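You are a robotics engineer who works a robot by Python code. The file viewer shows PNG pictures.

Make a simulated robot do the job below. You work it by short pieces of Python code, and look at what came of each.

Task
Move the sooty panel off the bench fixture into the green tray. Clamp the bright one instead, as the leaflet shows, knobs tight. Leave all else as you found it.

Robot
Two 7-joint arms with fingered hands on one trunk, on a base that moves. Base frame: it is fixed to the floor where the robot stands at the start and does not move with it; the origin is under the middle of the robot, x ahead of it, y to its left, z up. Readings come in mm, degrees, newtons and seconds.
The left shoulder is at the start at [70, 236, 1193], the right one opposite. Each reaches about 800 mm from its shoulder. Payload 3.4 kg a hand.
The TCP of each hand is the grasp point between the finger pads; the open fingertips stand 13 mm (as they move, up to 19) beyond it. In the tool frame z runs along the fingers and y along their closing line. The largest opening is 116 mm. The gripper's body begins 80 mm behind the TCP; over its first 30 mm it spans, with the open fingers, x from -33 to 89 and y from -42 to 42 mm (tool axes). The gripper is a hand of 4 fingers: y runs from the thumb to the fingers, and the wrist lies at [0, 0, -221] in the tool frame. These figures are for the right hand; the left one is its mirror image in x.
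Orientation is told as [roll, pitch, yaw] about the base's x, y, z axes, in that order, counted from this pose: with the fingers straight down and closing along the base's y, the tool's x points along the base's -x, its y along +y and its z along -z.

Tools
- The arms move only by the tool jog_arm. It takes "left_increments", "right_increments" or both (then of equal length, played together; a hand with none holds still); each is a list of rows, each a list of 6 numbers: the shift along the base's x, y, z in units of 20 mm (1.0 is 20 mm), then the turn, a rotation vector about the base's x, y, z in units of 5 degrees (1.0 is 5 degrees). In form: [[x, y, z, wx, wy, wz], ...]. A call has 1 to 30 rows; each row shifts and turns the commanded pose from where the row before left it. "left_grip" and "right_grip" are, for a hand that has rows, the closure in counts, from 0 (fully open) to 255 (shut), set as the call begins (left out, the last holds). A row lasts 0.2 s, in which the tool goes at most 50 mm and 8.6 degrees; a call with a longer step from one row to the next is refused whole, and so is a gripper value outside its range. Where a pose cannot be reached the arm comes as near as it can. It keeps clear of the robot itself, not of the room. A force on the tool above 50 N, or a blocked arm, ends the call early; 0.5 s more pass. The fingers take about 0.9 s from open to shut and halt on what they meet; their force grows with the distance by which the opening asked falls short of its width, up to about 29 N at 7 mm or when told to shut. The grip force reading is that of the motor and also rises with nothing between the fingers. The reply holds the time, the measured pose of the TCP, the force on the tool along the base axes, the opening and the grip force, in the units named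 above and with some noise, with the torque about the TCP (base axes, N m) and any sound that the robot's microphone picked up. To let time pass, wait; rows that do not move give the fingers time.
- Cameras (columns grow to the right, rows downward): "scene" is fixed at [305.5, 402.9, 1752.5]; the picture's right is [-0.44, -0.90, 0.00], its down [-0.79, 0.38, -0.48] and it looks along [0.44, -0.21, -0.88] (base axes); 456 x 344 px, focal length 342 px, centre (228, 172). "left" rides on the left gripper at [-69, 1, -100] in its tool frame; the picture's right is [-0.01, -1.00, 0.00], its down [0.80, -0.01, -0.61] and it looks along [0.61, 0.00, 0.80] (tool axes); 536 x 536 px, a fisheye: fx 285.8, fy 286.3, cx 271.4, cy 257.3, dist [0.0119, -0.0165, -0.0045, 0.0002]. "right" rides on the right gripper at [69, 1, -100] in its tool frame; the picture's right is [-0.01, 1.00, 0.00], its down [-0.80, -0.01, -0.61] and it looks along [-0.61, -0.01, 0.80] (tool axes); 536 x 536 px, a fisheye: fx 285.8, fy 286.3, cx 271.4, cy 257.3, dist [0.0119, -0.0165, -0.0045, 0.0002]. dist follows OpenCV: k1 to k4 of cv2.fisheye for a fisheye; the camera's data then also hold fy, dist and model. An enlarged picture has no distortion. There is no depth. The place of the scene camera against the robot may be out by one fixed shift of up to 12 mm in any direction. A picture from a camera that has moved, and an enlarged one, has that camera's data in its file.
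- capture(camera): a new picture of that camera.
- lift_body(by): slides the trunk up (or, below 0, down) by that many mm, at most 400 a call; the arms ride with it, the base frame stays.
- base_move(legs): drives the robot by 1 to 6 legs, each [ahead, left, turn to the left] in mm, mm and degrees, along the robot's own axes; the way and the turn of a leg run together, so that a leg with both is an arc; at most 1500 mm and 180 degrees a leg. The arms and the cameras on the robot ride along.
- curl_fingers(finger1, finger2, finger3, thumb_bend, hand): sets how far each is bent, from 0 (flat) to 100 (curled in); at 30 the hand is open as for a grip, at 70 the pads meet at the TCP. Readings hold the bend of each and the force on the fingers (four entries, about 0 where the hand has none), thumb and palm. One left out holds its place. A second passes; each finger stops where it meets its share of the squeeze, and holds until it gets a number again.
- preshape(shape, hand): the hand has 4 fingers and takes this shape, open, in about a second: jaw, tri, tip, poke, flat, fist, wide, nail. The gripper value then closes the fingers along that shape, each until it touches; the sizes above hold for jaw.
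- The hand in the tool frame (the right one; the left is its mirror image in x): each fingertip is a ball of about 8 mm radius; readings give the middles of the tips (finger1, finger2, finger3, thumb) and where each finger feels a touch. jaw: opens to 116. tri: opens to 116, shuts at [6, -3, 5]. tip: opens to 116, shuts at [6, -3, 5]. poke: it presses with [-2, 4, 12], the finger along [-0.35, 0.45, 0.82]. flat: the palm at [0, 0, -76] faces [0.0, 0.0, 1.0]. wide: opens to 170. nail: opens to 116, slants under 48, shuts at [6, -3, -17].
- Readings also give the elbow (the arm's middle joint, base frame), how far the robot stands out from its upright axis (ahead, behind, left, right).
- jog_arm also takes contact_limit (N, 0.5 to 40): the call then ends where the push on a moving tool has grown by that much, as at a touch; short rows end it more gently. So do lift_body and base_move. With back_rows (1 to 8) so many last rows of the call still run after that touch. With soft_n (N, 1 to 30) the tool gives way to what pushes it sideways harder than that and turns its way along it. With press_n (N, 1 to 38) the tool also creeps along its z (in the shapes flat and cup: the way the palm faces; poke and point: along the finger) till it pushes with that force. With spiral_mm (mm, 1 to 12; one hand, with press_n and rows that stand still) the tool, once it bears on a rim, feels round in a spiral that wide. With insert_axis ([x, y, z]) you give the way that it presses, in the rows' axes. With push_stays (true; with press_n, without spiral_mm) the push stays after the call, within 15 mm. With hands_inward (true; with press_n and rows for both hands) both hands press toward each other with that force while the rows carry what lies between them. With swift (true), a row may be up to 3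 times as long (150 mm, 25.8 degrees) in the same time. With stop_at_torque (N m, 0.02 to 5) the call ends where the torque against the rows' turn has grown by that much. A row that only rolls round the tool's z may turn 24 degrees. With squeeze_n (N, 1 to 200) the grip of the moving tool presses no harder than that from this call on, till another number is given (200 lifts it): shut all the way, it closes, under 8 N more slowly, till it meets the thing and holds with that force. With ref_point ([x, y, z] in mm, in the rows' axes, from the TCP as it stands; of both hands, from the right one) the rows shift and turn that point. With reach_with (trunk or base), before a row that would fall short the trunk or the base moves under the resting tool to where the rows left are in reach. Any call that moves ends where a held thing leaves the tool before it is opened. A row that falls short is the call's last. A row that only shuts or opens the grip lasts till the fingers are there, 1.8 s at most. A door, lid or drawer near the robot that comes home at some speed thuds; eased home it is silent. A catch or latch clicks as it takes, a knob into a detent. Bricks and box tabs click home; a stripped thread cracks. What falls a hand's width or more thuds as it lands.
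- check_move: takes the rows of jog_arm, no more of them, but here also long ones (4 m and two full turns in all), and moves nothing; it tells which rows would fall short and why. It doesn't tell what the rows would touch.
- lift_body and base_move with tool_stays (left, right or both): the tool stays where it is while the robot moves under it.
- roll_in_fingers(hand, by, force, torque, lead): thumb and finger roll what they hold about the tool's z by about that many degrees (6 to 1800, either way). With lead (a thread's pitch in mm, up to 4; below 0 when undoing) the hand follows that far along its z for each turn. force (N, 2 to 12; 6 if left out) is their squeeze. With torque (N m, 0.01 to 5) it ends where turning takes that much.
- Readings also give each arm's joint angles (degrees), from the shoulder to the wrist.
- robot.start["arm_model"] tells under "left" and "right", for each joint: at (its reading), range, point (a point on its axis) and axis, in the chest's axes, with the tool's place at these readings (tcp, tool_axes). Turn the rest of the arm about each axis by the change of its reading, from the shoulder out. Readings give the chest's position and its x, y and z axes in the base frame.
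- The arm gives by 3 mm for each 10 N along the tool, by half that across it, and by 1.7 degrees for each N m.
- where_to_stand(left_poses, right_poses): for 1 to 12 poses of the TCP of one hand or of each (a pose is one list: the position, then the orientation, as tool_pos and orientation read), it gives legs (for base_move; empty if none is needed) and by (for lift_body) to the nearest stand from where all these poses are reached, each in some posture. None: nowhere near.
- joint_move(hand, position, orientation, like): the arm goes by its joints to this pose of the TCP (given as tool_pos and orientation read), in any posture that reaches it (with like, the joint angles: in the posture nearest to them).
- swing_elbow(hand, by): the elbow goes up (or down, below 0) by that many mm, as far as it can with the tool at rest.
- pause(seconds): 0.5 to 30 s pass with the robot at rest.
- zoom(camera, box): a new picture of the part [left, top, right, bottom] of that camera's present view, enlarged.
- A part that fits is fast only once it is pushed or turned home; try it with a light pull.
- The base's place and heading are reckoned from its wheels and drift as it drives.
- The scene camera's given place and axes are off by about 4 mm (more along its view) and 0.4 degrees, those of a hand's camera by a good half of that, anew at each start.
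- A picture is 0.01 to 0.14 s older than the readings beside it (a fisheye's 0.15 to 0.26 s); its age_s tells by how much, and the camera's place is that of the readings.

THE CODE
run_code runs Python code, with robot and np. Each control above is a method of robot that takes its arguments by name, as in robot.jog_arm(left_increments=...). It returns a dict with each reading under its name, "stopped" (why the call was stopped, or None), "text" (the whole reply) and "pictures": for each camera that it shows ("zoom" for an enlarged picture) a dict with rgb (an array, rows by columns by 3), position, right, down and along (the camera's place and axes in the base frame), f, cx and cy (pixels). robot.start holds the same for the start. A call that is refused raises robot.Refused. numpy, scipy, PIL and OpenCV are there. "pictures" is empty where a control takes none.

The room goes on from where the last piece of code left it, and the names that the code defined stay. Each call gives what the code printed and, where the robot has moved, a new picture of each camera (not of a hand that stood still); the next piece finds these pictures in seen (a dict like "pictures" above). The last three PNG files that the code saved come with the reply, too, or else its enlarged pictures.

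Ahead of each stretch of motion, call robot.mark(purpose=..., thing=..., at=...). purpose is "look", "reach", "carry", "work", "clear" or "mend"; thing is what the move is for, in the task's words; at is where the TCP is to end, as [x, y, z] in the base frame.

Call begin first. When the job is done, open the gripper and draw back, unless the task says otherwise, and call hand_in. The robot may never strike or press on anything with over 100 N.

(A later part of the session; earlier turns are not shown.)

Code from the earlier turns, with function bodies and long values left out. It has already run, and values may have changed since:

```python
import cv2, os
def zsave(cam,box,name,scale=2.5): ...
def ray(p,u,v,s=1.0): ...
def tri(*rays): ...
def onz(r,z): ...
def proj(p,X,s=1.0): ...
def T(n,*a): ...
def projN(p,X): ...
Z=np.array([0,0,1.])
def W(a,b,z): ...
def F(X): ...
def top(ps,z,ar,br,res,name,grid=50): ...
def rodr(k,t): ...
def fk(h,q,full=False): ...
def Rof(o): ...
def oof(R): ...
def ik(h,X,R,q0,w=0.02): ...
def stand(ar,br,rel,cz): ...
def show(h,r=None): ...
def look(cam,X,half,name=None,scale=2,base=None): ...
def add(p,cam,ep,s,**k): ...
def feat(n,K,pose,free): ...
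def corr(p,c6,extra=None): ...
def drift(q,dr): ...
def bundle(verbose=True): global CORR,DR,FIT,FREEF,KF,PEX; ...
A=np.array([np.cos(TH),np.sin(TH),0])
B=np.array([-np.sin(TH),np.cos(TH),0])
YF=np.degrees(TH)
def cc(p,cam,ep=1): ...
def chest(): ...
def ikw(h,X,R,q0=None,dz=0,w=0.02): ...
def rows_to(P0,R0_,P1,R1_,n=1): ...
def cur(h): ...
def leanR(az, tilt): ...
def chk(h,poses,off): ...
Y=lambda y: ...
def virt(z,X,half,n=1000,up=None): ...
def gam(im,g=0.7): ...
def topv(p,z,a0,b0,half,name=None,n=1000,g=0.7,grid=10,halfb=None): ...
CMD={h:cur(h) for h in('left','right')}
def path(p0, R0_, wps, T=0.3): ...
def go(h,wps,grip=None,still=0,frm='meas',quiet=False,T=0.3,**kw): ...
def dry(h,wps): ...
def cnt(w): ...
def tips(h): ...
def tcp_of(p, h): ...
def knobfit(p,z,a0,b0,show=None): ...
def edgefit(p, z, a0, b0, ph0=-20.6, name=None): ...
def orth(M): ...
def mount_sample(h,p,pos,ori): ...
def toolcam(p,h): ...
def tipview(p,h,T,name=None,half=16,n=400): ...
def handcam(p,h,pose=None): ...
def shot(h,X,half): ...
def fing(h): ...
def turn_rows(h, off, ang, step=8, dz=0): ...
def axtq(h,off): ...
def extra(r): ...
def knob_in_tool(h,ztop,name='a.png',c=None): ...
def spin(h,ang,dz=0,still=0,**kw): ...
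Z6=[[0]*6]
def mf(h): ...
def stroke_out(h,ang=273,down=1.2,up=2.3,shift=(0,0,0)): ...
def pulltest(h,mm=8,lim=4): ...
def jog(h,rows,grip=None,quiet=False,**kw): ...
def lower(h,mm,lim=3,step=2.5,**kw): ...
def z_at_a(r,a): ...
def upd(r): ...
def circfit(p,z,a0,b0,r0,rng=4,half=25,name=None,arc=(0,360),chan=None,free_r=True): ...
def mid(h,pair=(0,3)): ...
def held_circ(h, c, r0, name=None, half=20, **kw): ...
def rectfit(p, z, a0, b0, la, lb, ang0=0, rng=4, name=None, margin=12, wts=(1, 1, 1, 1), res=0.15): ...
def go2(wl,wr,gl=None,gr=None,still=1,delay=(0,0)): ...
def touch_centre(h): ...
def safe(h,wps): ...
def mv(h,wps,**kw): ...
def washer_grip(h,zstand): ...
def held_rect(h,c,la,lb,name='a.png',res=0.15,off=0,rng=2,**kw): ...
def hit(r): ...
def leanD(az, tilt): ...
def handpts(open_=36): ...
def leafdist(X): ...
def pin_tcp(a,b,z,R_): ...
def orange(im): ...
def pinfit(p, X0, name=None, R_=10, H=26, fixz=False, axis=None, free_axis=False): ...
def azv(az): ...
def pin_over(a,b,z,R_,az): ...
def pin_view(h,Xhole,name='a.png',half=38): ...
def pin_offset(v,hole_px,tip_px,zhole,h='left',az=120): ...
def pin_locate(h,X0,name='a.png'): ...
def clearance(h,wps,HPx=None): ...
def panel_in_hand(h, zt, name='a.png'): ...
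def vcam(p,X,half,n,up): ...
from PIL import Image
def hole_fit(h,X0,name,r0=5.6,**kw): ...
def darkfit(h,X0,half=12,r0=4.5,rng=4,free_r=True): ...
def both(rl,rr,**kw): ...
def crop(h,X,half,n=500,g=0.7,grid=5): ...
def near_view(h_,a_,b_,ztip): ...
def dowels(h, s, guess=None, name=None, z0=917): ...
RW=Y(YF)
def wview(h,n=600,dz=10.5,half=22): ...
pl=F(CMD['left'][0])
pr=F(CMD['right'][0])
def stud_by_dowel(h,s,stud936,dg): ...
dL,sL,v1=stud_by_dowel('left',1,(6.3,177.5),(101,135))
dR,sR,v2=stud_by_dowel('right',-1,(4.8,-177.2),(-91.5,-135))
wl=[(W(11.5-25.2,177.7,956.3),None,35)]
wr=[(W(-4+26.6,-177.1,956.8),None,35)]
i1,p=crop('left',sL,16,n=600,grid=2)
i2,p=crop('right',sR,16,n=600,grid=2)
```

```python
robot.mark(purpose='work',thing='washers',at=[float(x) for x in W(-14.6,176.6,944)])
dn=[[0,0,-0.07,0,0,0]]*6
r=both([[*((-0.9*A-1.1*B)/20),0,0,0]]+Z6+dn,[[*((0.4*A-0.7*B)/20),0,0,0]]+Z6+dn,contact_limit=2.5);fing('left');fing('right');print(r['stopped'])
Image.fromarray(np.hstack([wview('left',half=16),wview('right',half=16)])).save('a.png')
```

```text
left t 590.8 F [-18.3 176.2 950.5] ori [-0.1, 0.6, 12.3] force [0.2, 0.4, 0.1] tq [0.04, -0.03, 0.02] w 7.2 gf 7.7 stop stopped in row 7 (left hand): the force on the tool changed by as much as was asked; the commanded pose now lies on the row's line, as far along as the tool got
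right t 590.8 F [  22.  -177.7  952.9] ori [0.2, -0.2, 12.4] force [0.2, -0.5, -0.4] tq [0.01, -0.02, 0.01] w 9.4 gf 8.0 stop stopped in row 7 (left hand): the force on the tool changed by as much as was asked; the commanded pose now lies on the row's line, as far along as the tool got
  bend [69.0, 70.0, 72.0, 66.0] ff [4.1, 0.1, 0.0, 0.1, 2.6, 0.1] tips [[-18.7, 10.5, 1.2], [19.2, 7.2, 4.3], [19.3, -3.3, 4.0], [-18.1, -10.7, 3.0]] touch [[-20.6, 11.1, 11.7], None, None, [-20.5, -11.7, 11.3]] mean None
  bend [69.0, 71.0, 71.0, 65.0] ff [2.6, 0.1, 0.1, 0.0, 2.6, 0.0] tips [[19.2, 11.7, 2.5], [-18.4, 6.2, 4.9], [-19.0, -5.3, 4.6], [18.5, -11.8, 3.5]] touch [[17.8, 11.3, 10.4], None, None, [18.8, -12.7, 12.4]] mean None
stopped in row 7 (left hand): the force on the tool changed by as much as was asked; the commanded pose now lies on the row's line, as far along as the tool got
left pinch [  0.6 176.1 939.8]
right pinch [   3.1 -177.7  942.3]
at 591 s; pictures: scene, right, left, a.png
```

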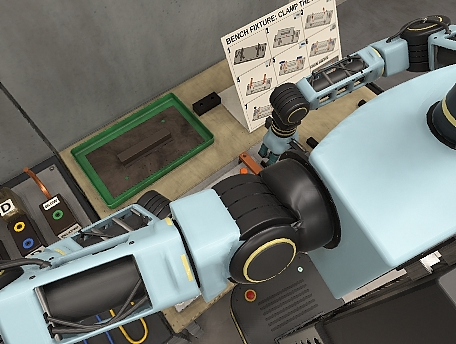

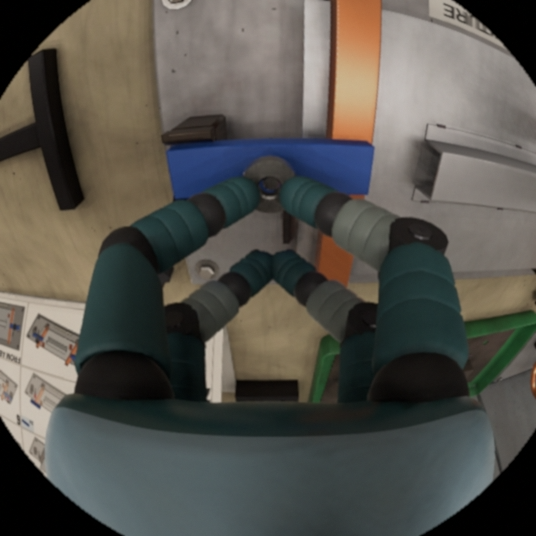

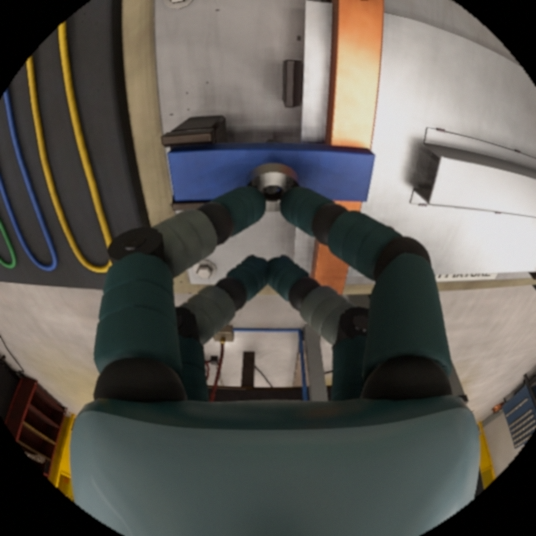

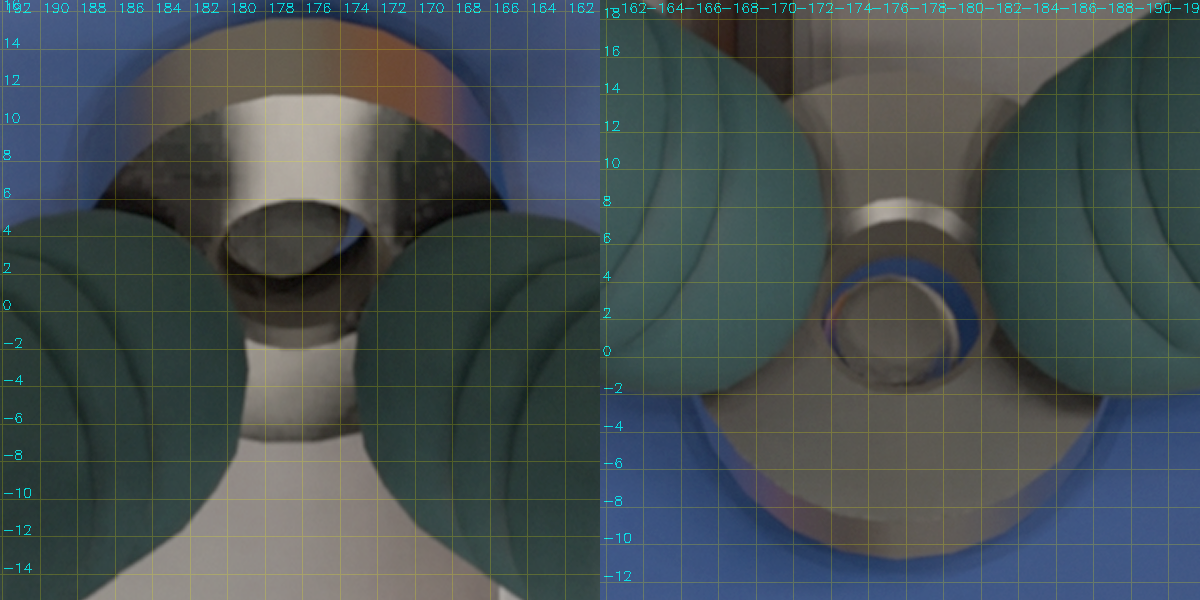

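```python
jog('left',[[*((0.85*B+0.2*A)/20),0,0,0]]+Z6,quiet=True)
r=lower('left',4,lim=2.5,step=0.8);fing('left')
Image.fromarray(wview('left',half=16)).save('a.png')
```

```text
left t 592.5 F [-17.2 177.6 947.1] ori [-0.1, 0.6, 12.3] force [0.9, 0.9, 0.7] tq [0.04, -0.02, 0.01] w 7.2 gf 8.0 stop None
  bend [69.0, 70.0, 72.0, 66.0] ff [3.3, 0.0, 0.0, 0.0, 3.0, 0.1] tips [[-18.7, 10.5, 1.2], [19.2, 7.2, 4.3], [19.3, -3.3, 4.0], [-18.1, -10.7, 3.0]] touch [[-21.3, 11.1, 11.0], None, None, [-19.6, -11.5, 11.5]] mean None
left pinch [  0.8 177.  935.8]
at 593 s; pictures: scene, a.png
```

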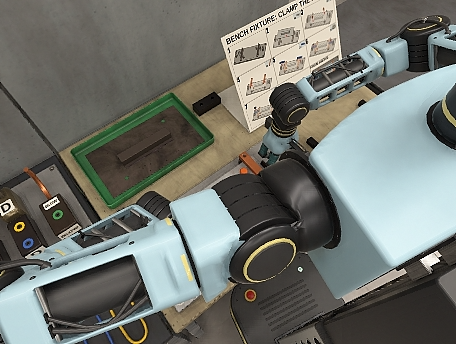

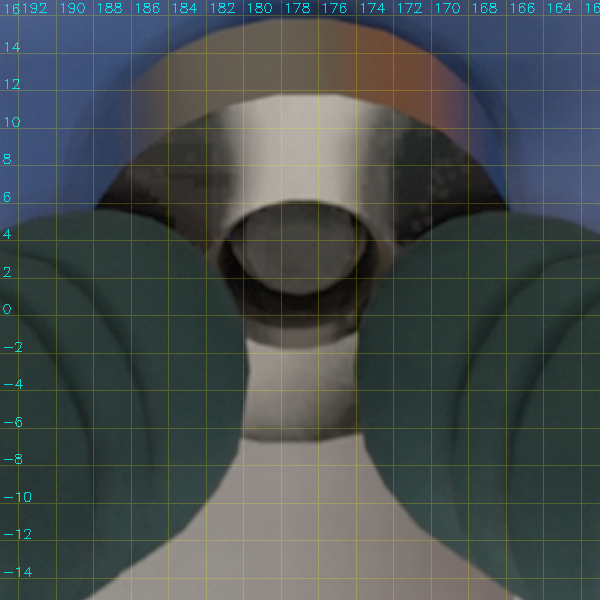

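```python
jog('left',[[*((0.5*A-0.5*Z)/20),0,0,0]],quiet=True)
r=lower('left',4.5,lim=2.5,step=0.9);fing('left')
jog('right',[[*((0.4*B)/20),0,0,0]]+Z6,quiet=True)
r=lower('right',7,lim=2.5,step=0.9);fing('right')
Image.fromarray(np.hstack([wview('left',half=16),wview('right',half=16)])).save('a.png')
```

```text
left t 594.4 F [-18.2 176.8 946.1] ori [-0.1, 0.6, 12.3] force [0.2, 1.5, 0.0] tq [0.01, -0.02, 0.0] w 8.6 gf 8.0 stop stopped in row 4 (left hand): the force on the tool changed by as much as was asked; the commanded pose now lies on the row's line, as far along as the tool got
   >> stopped in row 4 (left hand): the force on the tool changed by as much as was asked; the commanded pose now lies on the row's line, as far along as th
  bend [69.0, 70.0, 72.0, 66.0] ff [3.9, 0.0, 0.0, 0.0, 3.2, 0.1] tips [[-18.7, 10.5, 1.2], [19.2, 7.2, 4.3], [19.3, -3.3, 4.0], [-18.1, -10.7, 3.0]] touch [[-20.2, 11.3, 10.5], None, None, [-19.1, -11.1, 11.6]] mean None
right t 597.2 F [  21.  -175.6  945.4] ori [0.2, -0.2, 12.4] force [1.6, 0.3, 0.4] tq [-0.02, 0.03, -0.01] w 9.2 gf 8.3 stop None
  bend [69.0, 71.0, 71.0, 65.0] ff [3.0, 0.1, 0.0, 0.0, 3.1, 0.0] tips [[18.6, 11.7, 3.5], [-18.4, 6.2, 4.9], [-19.0, -5.3, 4.6], [18.5, -11.8, 3.5]] touch [[17.7, 10.5, 10.8], None, None, [19.1, -12.6, 11.8]] mean None
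left pinch [  1.3 177.  935.4]
right pinch [   3.1 -177.3  935.3]
at 597 s; pictures: scene, right, a.png
```

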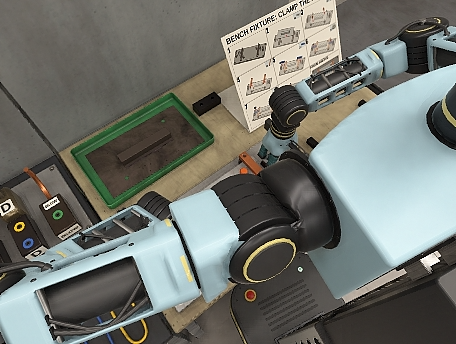

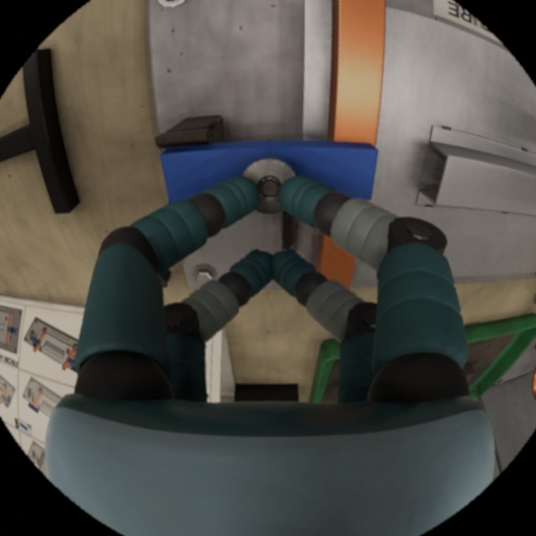

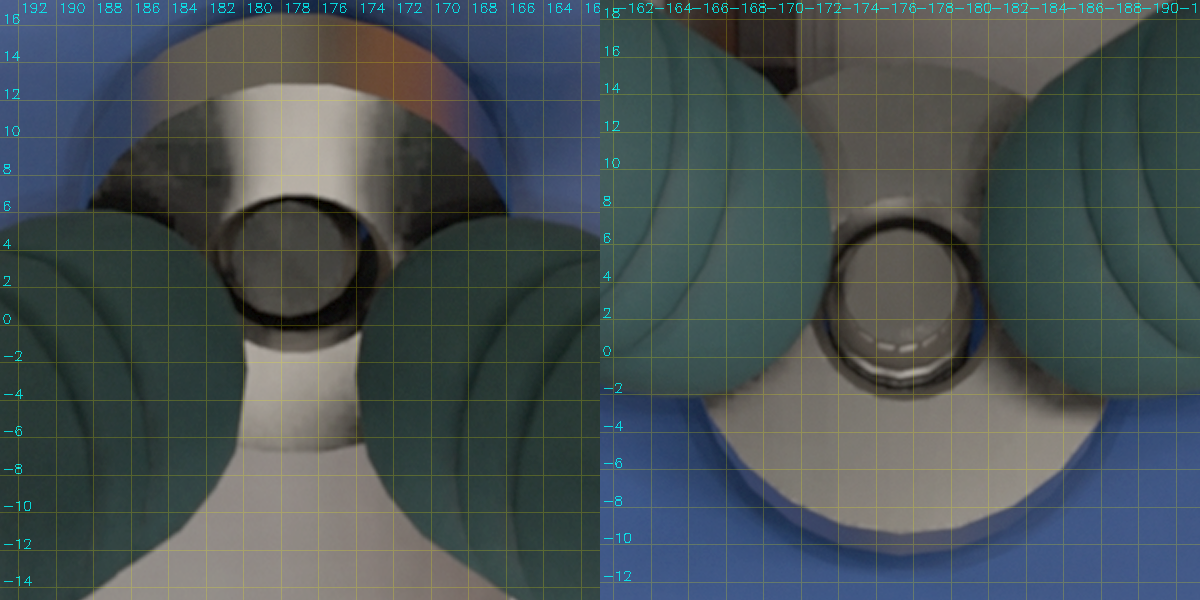

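```python
jog('left',[[*((0.4*B-0.3*Z)/20),0,0,0]],quiet=True)
r=lower('left',7,lim=5,step=1.0);fing('left')
r=lower('right',6,lim=5,step=1.0);fing('right')
Image.fromarray(np.hstack([wview('left',half=16),wview('right',half=16)])).save('a.png')
```

```text
left t 599.4 F [-17.  178.5 938.9] ori [-0.1, 0.6, 12.3] force [0.5, -0.8, 0.4] tq [-0.02, -0.04, -0.02] w 9.3 gf 7.8 stop None
  bend [70.0, 70.0, 72.0, 65.0] ff [3.1, 0.0, 0.1, 0.0, 4.2, 0.0] tips [[-18.7, 10.5, 1.2], [19.2, 7.2, 4.3], [19.3, -3.3, 4.0], [-18.1, -10.7, 3.0]] touch [[-19.2, 9.4, 10.9], None, None, [-20.0, -10.7, 11.0]] mean None
right t 601.0 F [  20.8 -174.8  940.7] ori [0.2, -0.2, 12.4] force [0.9, -0.7, 0.9] tq [-0.06, 0.01, 0.0] w 9.1 gf 8.0 stop None
  bend [69.0, 71.0, 71.0, 65.0] ff [2.7, 0.0, 0.0, 0.1, 3.6, 0.0] tips [[18.6, 11.7, 3.5], [-18.4, 6.2, 4.9], [-19.0, -5.3, 4.6], [17.4, -11.8, 3.7]] touch [[17.7, 10.6, 11.9], None, None, [19.1, -12.8, 11.2]] mean None
left pinch [  1.4 177.4 928.1]
right pinch [   3.1 -177.3  929.3]
at 601 s; pictures: scene, right, left, a.png
```

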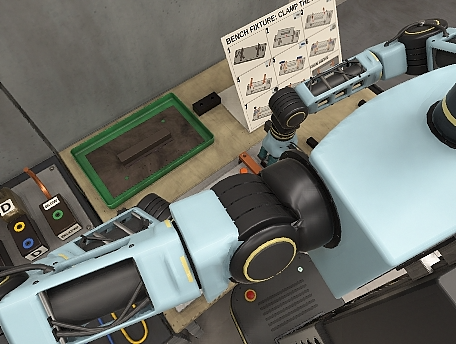

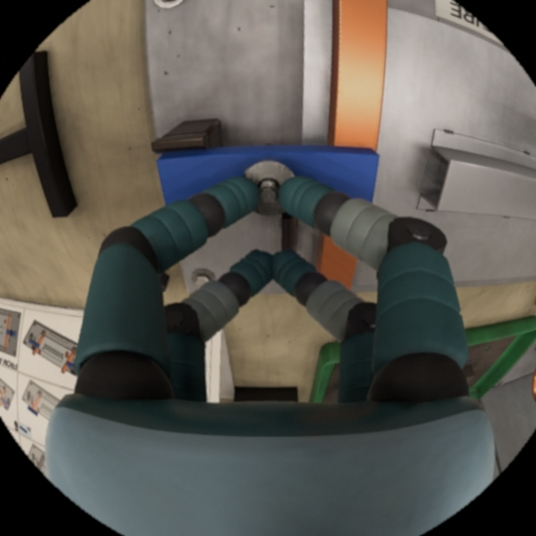

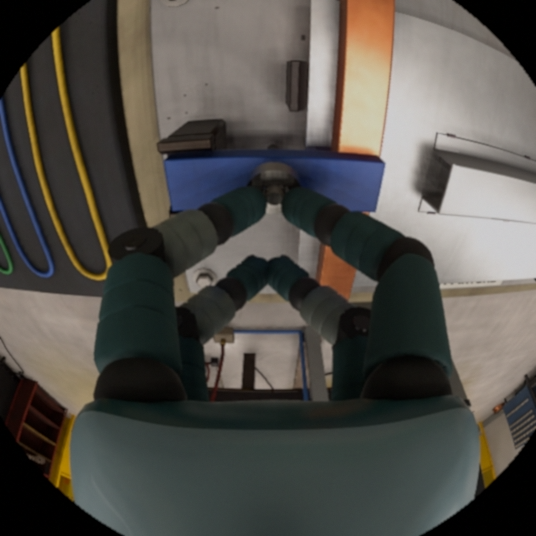

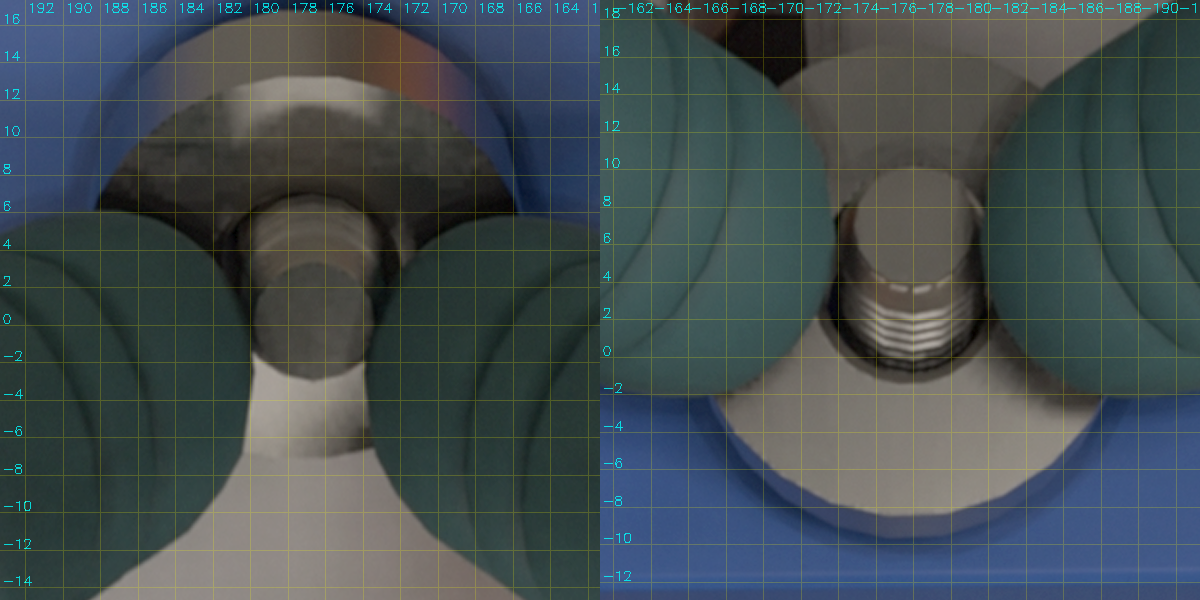

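```python
robot.mark(purpose='clear',thing='washers',at=[float(x) for x in W(-17,177,965)])
r=both([[0,0,-0.06,0,0,0]]+Z6*3,[[0,0,-0.08,0,0,0]]+Z6*3,left_grip=int(cnt(47)),right_grip=int(cnt(46)));extra(r)
Image.fromarray(np.hstack([wview('left',half=22,dz=12),wview('right',half=22,dz=12)])).save('a.png')
```

```text
left t 602.0 F [-17.6 178.  937.4] ori [-0.1, 0.5, 12.2] force [-0.1, -0.5, 0.4] tq [0.02, 0.0, -0.01] w 45.6 gf 0.1 stop None
right t 602.0 F [  19.7 -175.6  938.2] ori [0.2, -0.1, 12.4] force [-0.2, 0.0, 0.4] tq [0.0, 0.06, -0.02] w 45.6 gf 0.0 stop None
   >> left joints allow a turn about the tool's z of: [330.0, -10.0] | right joints allow a turn about the tool's z of: [240.0, -170.0]
left pinch [  1.3 177.4 925.4]
right pinch [   3.  -177.3  926.3]
at 602 s; pictures: scene, right, left, a.png
```

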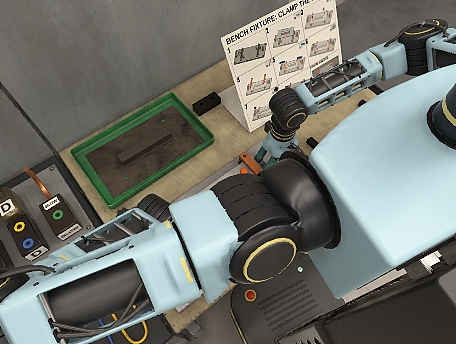

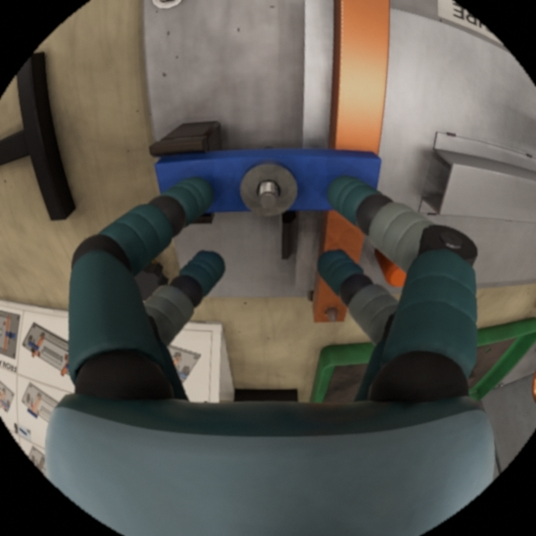

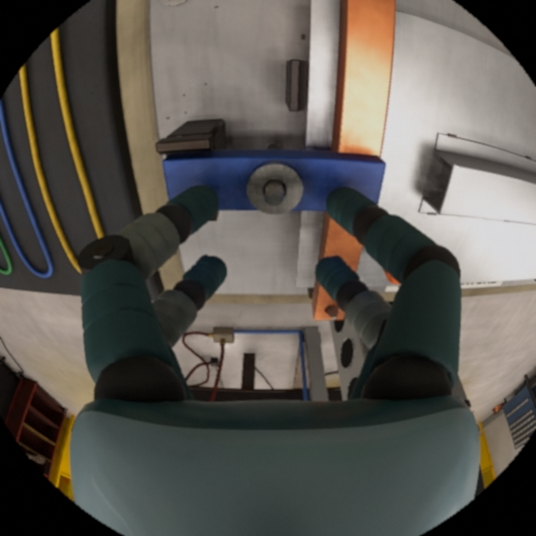

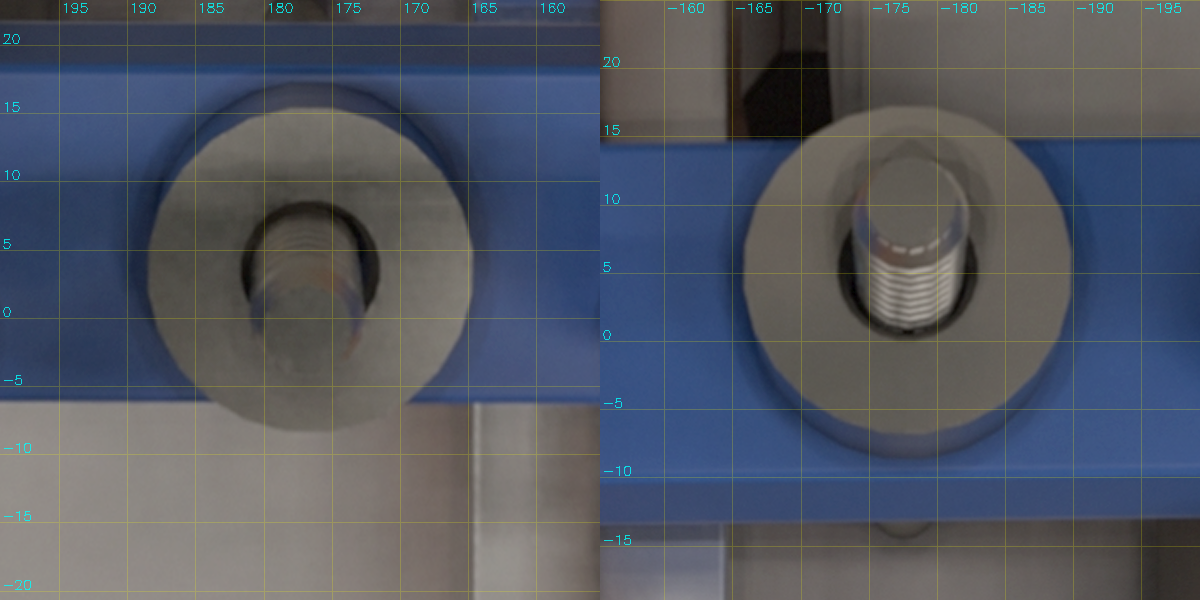

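```python
pl=F(CMD['left'][0]);pr=F(CMD['right'][0]);RK=Y(YF+90)
wl=[(W(pl[0],pl[1],958),None,70),(W(60,195,962),RW,150),(W(166,224,940),RW,160),(W(171,225,905),RW,90)]
wr=[(W(pr[0],pr[1],958),None,70),(W(60,-225,960),Y(YF+40),120,41),(W(105,-283,935),RK,120,41),(W(107,-285,907),RK,80)]
safe('left',wl);safe('right',wr);print(clearance('right',wr+[(W(107,-285,872),RK,80)]))
robot.mark(purpose='reach',thing='knobs',at=[float(x) for x in W(171,225,871)])
r=go2(wl,wr,still=2)
KN={}
for h_ in ('left','right'):
    KN[h_]=knob_in_tool(h_,876.3,name=h_+'.png')
```

```text
(np.float64(25.3), array([ 107., -285.,  872.]), array([-19. , -37.5, -17.5,  10. ]))
left t 605.6 F [169.4 225.4 903.8] ori [0.0, -0.1, 12.2] force [0.2, -0.4, 0.1] tq [-0.02, 0.0, -0.04] w 45.7 gf 0.1 stop None
right t 605.6 F [ 106.8 -283.4  905.9] ori [0.1, -0.1, 102.6] force [-0.5, 0.3, 0.8] tq [-0.01, 0.03, 0.02] w 46.2 gf 0.1 stop None
   >> left joints allow a turn about the tool's z of: [290.0, -110.0] | right joints allow a turn about the tool's z of: [340.0, -40.0]
  knob F [171.6 225.1 875.3] tool [-0.5  0.1 29.7] phase 18.915 score 5.76
  knob F [ 106.4 -286.6  876. ] tool [ 1.6  0.6 31. ] phase 20.141 score 5.61
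at 606 s; pictures: scene, right, left, left.png, right.png
```

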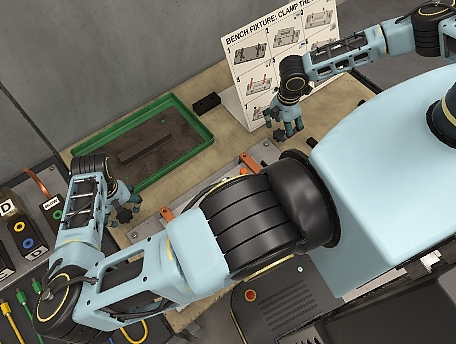

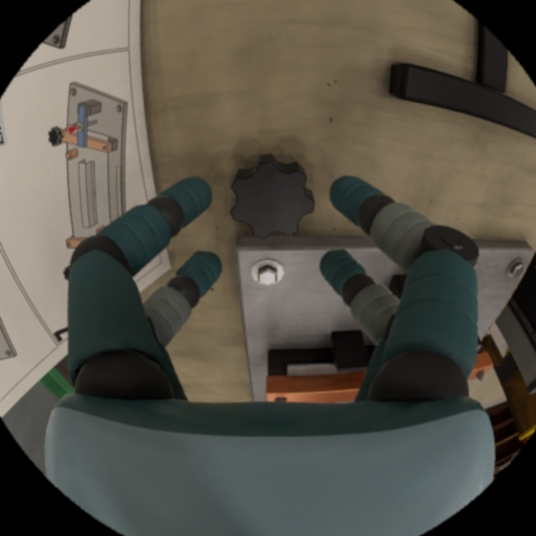

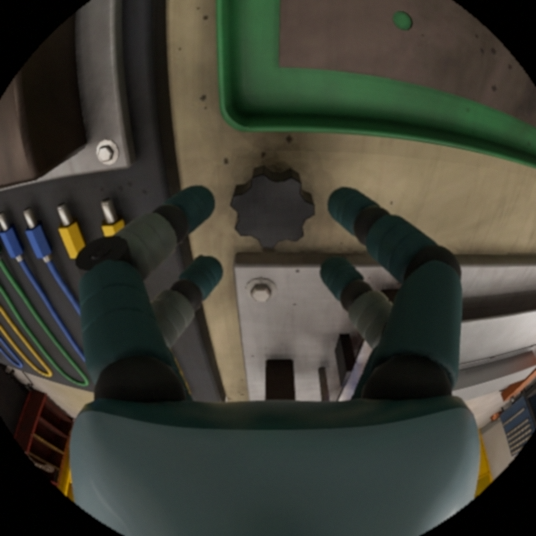

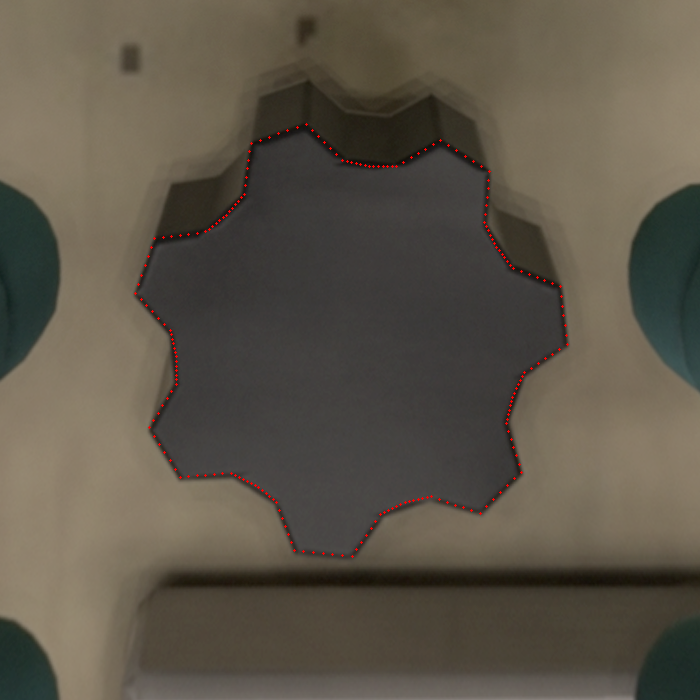

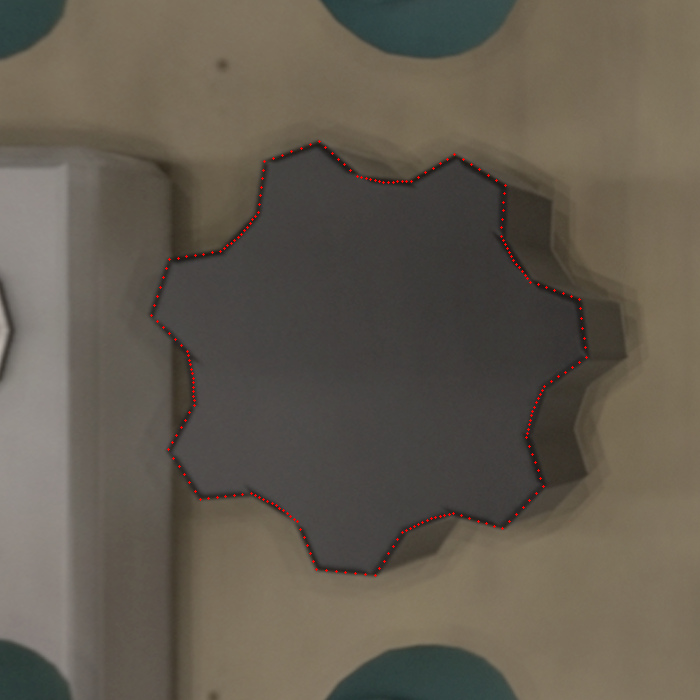

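```python
wl=[(W(171.6,225.1,872.5),RW,40)]
wr=[(W(106.4,-286.6,873.2),RK,40)]
r=go2(wl,wr,still=2)
for h_ in ('left','right'):
    KN[h_]=knob_in_tool(h_,CMD[h_][0][2]+2.8,name=h_+'.png')
```

```text
left t 607.4 F [170.4 226.2 870.2] ori [0.0, -0.1, 12.2] force [0.3, 0.2, 1.0] tq [0.03, 0.01, 0.02] w 45.7 gf 0.2 stop None
right t 607.4 F [ 105.4 -285.9  871.4] ori [0.1, -0.1, 102.6] force [0.0, -1.4, 0.1] tq [-0.02, 0.01, 0.01] w 46.2 gf 0.1 stop None
   >> left joints allow a turn about the tool's z of: [290.0, -110.0] | right joints allow a turn about the tool's z of: [340.0, -40.0]
  knob F [170.7 224.4 875. ] tool [ 0.9 -0.7 -2.5] phase 18.979 score 5.07
  knob F [ 106.1 -284.9  877.3] tool [-1.7  0.3 -4.1] phase 20.283 score 5.32
at 607 s; pictures: scene, right, left, left.png, right.png
```

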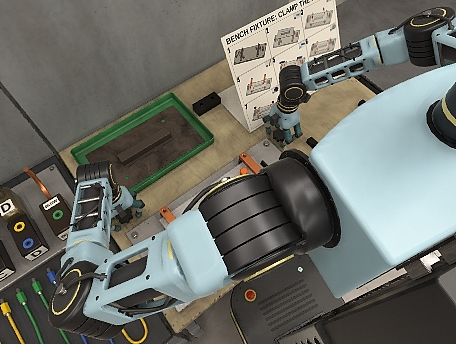

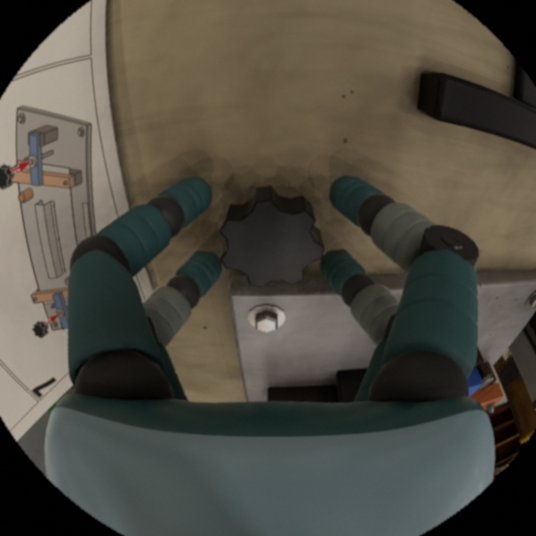

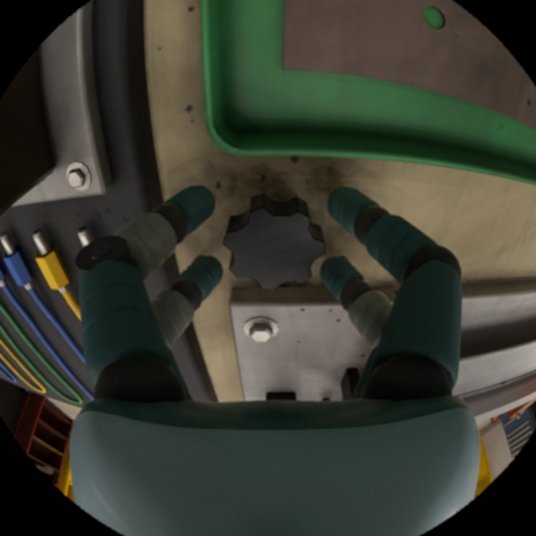

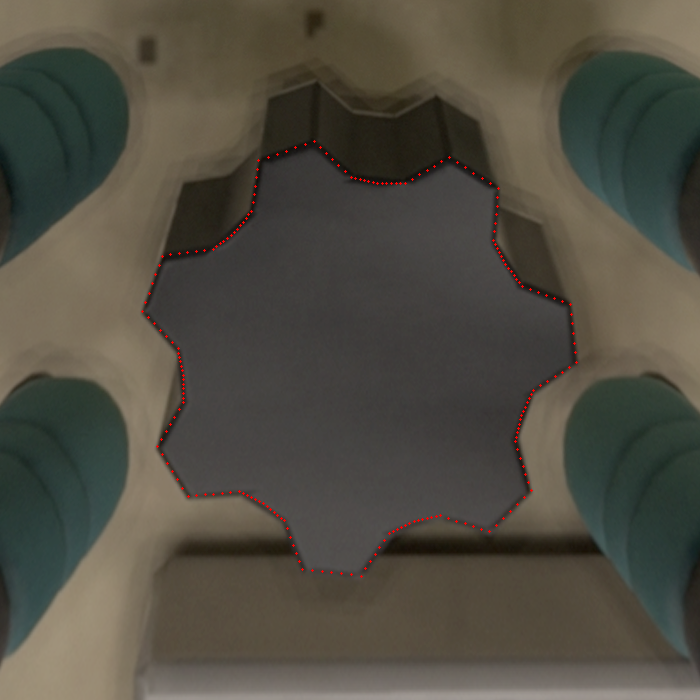

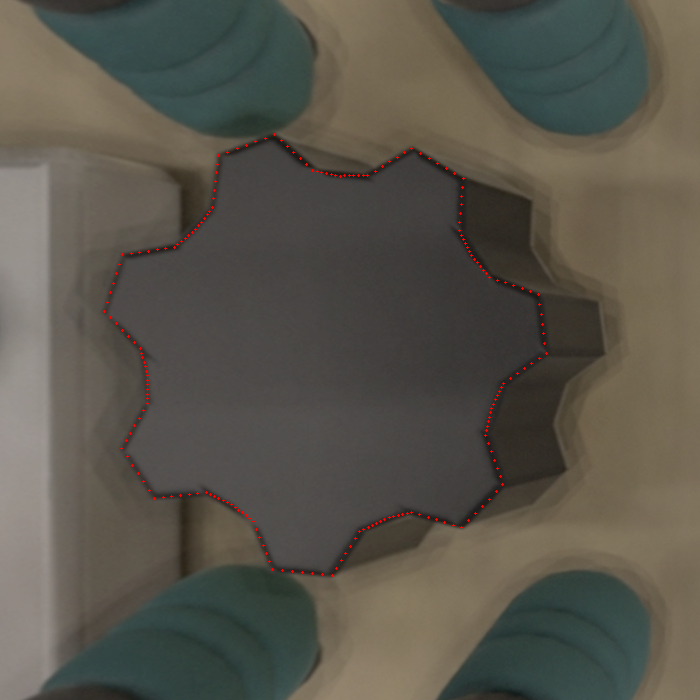

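```python
dl=(KN['left'][0]-CMD['left'][0])*[1,1,0]*0.9;dr=(KN['right'][0]-CMD['right'][0])*[1,1,0]*0.9+0.8*Z
r=both([[*(dl/20),0,0,0]]+Z6*9,[[*(dr/20),0,0,0]]+Z6*9,left_grip=255,right_grip=255,squeeze_n=14)
fing('left');fing('right')
for h_ in ('left','right'):
    KN[h_]=knob_in_tool(h_,CMD[h_][0][2]+3,name=h_+'.png');print(touch_centre(h_))
```

```text
left t 609.4 F [169.4 225.7 871.2] ori [0.0, -0.1, 12.2] force [0.5, -0.2, 0.7] tq [-0.04, -0.03, 0.01] w 20.9 gf 10.1 stop None
right t 609.4 F [ 106.  -284.3  874.2] ori [0.0, -0.1, 102.6] force [0.4, -1.3, 0.2] tq [-0.02, 0.04, -0.03] w 22.8 gf 13.7 stop None
  bend [62.0, 62.0, 64.0, 64.0] ff [10.4, 9.0, 8.7, 0.0, 8.4, 0.1] tips [[-19.4, 20.0, 3.6], [18.7, 20.4, 4.7], [19.6, -17.5, 4.3], [-19.4, -15.8, 3.8]] touch [[-15.0, 15.0, 3.9], [14.4, 16.9, 4.2], [14.4, -13.3, 4.1], [-14.7, -13.2, 3.7]] mean [-0.1, 0.23, 0.17]
  bend [63.0, 64.0, 63.0, 62.0] ff [11.6, 13.5, 11.1, 0.0, 13.1, 0.0] tips [[19.0, 18.2, 3.6], [-19.0, 16.7, 5.8], [-18.9, -17.9, 3.7], [18.5, -18.2, 3.5]] touch [[15.0, 15.0, 4.1], [-15.2, 14.1, 4.9], [-14.7, -13.9, 3.8], [14.8, -15.0, 4.5]] mean [-0.02, 0.15, 0.01]
  knob F [170.  226.3 876.7] tool [ 0.8  1.9 -4.2] phase 21.868 score 4.13
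[ 0.3  1.5 20.7]
  knob F [ 106.1 -285.4  877.5] tool [ 0.3  0.1 -3.5] phase 18.833 score 4.59
[ 0.5  0.2 20.8]
at 609 s; pictures: scene, right, left, left.png, right.png
```

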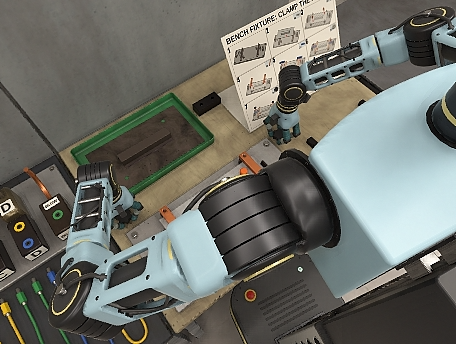

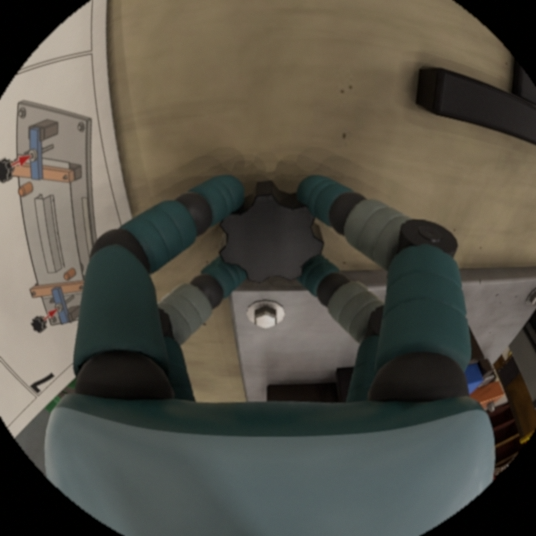

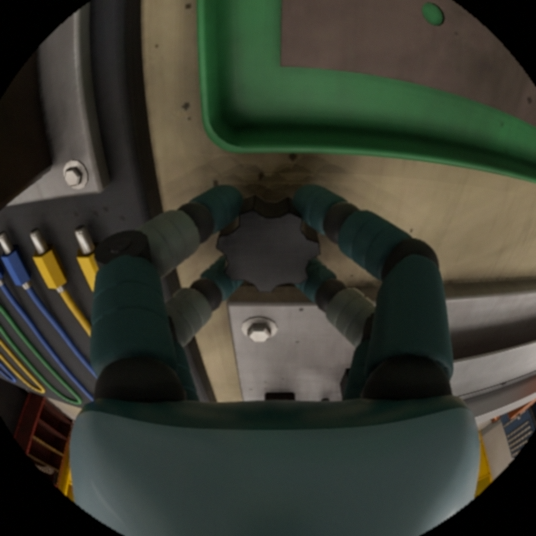

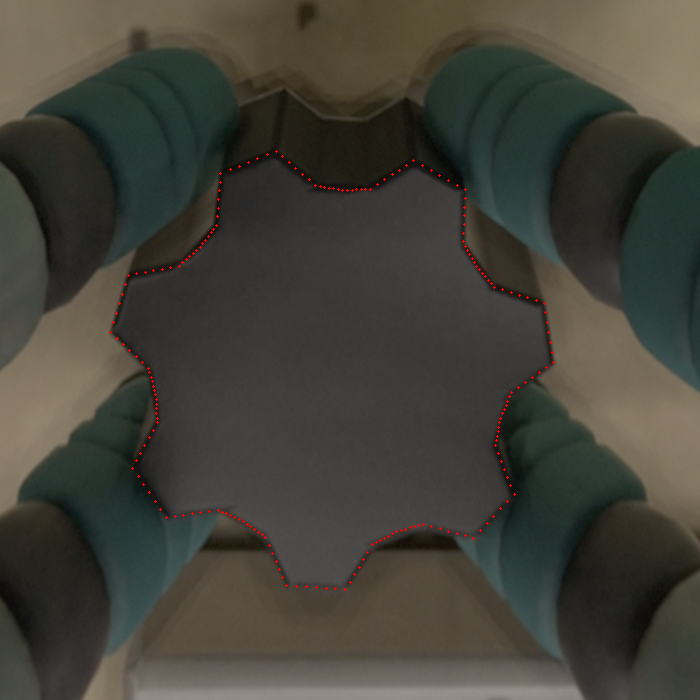

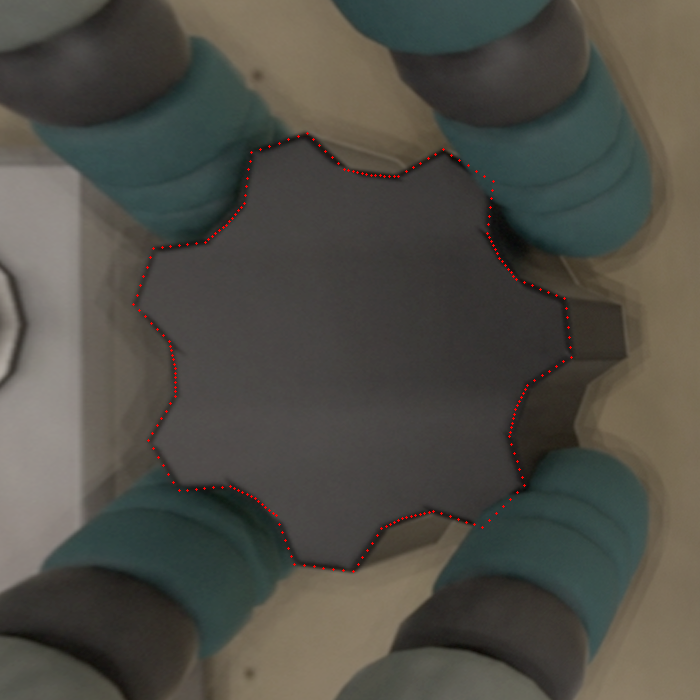

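```python
pl=F(CMD['left'][0]);pr=F(CMD['right'][0]);RK2=Y(135)
oL=np.array([0.8,1.9,0]);oR=np.array([0.3,0.1,0])
tL=W(4.5,177,965)-RW@oL;tR=W(4,-177,966)-RK2@oR
wl=[(W(pl[0],pl[1],890),None,50),(W(pl[0]-8,pl[1]-3,955),None,120),(W(110,205,976),None,150),(tL+12*A+9*Z,None,130),(tL,None,45)]
wr=[(W(pr[0],pr[1],890),None,50),(W(pr[0]-8,pr[1]+3,955),None,120),(W(65,-240,977),Y(120),130,35),(tR+8*A-8*B+9*Z,RK2,120,35),(tR,None,45)]
safe('left',wl);safe('right',wr);print(clearance('right',wr))
robot.mark(purpose='carry',thing='knobs',at=[float(x) for x in W(4.5,177,953)])
r=go2(wl,wr,still=3);fing('left');fing('right')
for h_ in ('left','right'):
    KN[h_]=knob_in_tool(h_,CMD[h_][0][2]+3.5,name=None)
i1,p=crop('left',W(10,177,925.5),40,n=700,grid=5);i2,p=crop('right',W(8,-183,925.5),40,n=700,grid=5)
Image.fromarray(np.hstack([i1,i2])).save('a.png')
```

```text
(np.float64(28.7), array([ 106.2, -285.1,  877.2]), array([-19. , -31.8,  -6.2,   9. ]))
left t 613.4 F [  6.8 176.  962.9] ori [0.0, -0.1, 12.2] force [-0.9, -0.3, 0.7] tq [0.0, 0.04, -0.03] w 20.2 gf 10.2 stop None
right t 613.4 F [   1.5 -176.9  965.3] ori [0.2, 0.1, 134.8] force [-0.5, 1.0, -0.7] tq [0.02, -0.01, -0.01] w 22.4 gf 14.8 stop None
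   >> left joints allow a turn about the tool's z of: [360.0, -10.0] | right joints allow a turn about the tool's z of: [360.0, -50.0]
  bend [63.0, 62.0, 64.0, 64.0] ff [11.2, 11.2, 10.6, 0.0, 11.0, 0.0] tips [[-19.0, 19.2, 3.4], [19.0, 19.3, 3.6], [19.6, -17.5, 4.3], [-19.4, -15.8, 3.8]] touch [[-15.5, 14.2, 4.4], [14.4, 16.2, 4.3], [14.8, -13.0, 4.2], [-14.9, -13.4, 3.9]] mean [-0.12, -0.34, -0.37]
  bend [64.0, 64.0, 63.0, 62.0] ff [12.7, 14.5, 12.5, 0.1, 14.1, 0.1] tips [[19.0, 18.2, 3.6], [-19.0, 16.7, 5.8], [-18.9, -17.9, 3.7], [18.5, -18.2, 3.5]] touch [[14.3, 13.9, 3.7], [-14.6, 14.1, 4.9], [-14.5, -14.1, 4.5], [14.5, -15.3, 3.7]] mean [-0.26, -0.17, -0.52]
  knob F [  4.5 176.6 969.2] tool [ 0.8  1.5 -4.2] phase 21.303 score 4.3
  knob F [   4.  -176.9  969.4] tool [ 0.3  0.1 -3.4] phase -0.1 score 4.29
at 613 s; pictures: scene, right, left, a.png
```

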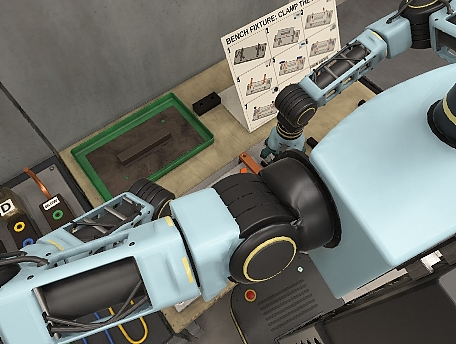

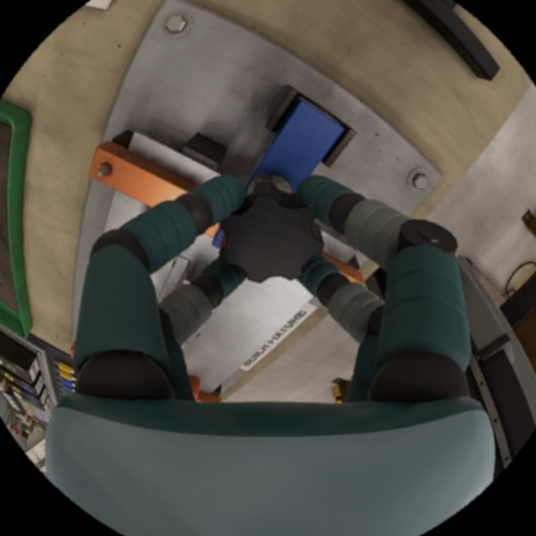

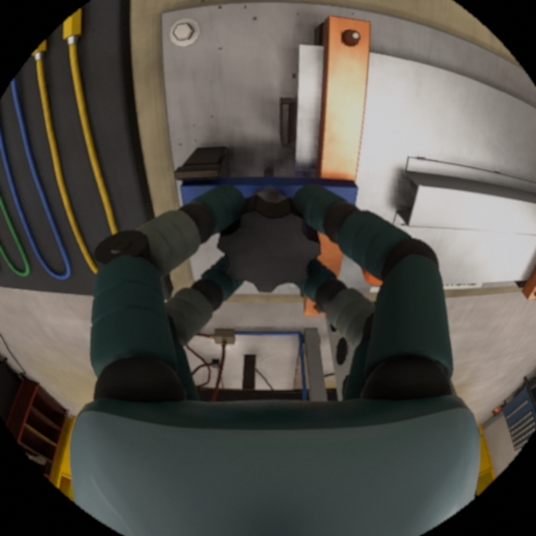

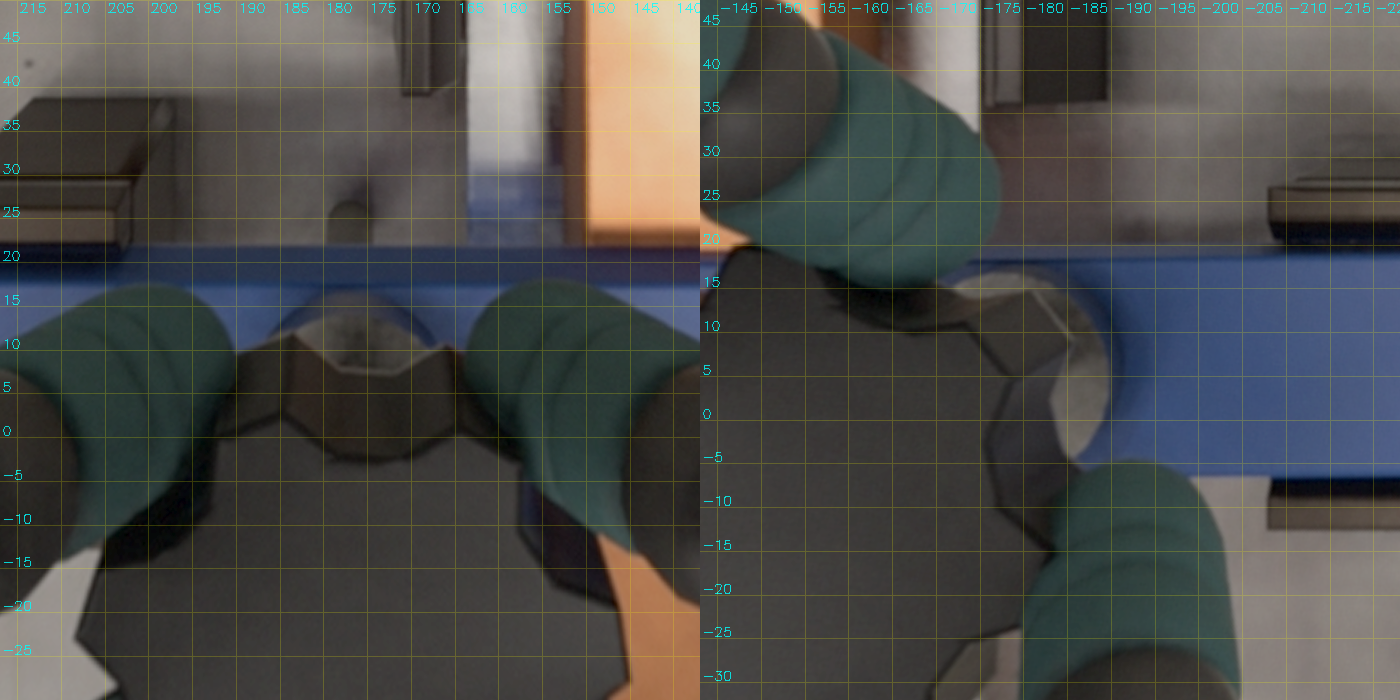

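```python
def stud_joint(h,s,wg,arc,dg):
    p=shot(h,W(dg[0],dg[1],917),16);P=p['position']
    x,v1=circfit(p,917,dg[0],dg[1],1.4,rng=4,half=12,free_r=False);D=W(x[0],x[1],917)
    p=shot(h,W(wg[0],wg[1],925.6),26)
    w,v2=circfit(p,925.6,wg[0],wg[1],12,rng=1.0,half=18,arc=arc,free_r=False);S=W(w[0],w[1],925.6)
    off=np.sign(dg[0])*95.3*A-s*41.8*B
    def at(dz): return P+(D-P)*(917+dz-P[2])/(917-P[2])-off,P+(S-P)*(925.6+dz-P[2])/(925.6-P[2])
    dz=min(np.arange(-6,6,.1),key=lambda z:np.linalg.norm((at(z)[0]-at(z)[1])[:2]));d_,s_=at(dz)
    print(h,'stud by dowel',F(d_),'by washer',F(s_),'dz',round(dz,1),'raw',x,w)
    return (d_+s_)/2*[1,1,0]+Z*(936+dz),np.hstack([cv2.resize(v1,(450,450)),cv2.resize(v2,(450,450))])
sL,v1=stud_joint('left',1,(2.7,176.3),(-25,25),(98,134.5));sR,v2=stud_joint('right',-1,(4.7,-177.9),(-105,-5),(100,-135.5))
Image.fromarray(np.vstack([v1,v2])).save('a.png')
print(F(sL),F(KN['left'][0]),F(sR),F(KN['right'][0]))
```

```text
left stud by dowel [  3.1 176.8 915.3] by washer [  3.2 177.1 923.9] dz -1.7 raw [ 98.1 135.4   1.4] [  4.1 177.1  12. ]
right stud by dowel [   5.3 -179.   917.9] by washer [   5.  -178.1  926.5] dz 0.9 raw [ 101.  -136.6    1.4] [   4.8 -177.8   12. ]
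[  3.2 176.9 934.3] [  4.5 176.6 969.2] [   5.1 -178.6  936.9] [   4.  -176.9  969.4]
at 613 s; pictures: a.png
```

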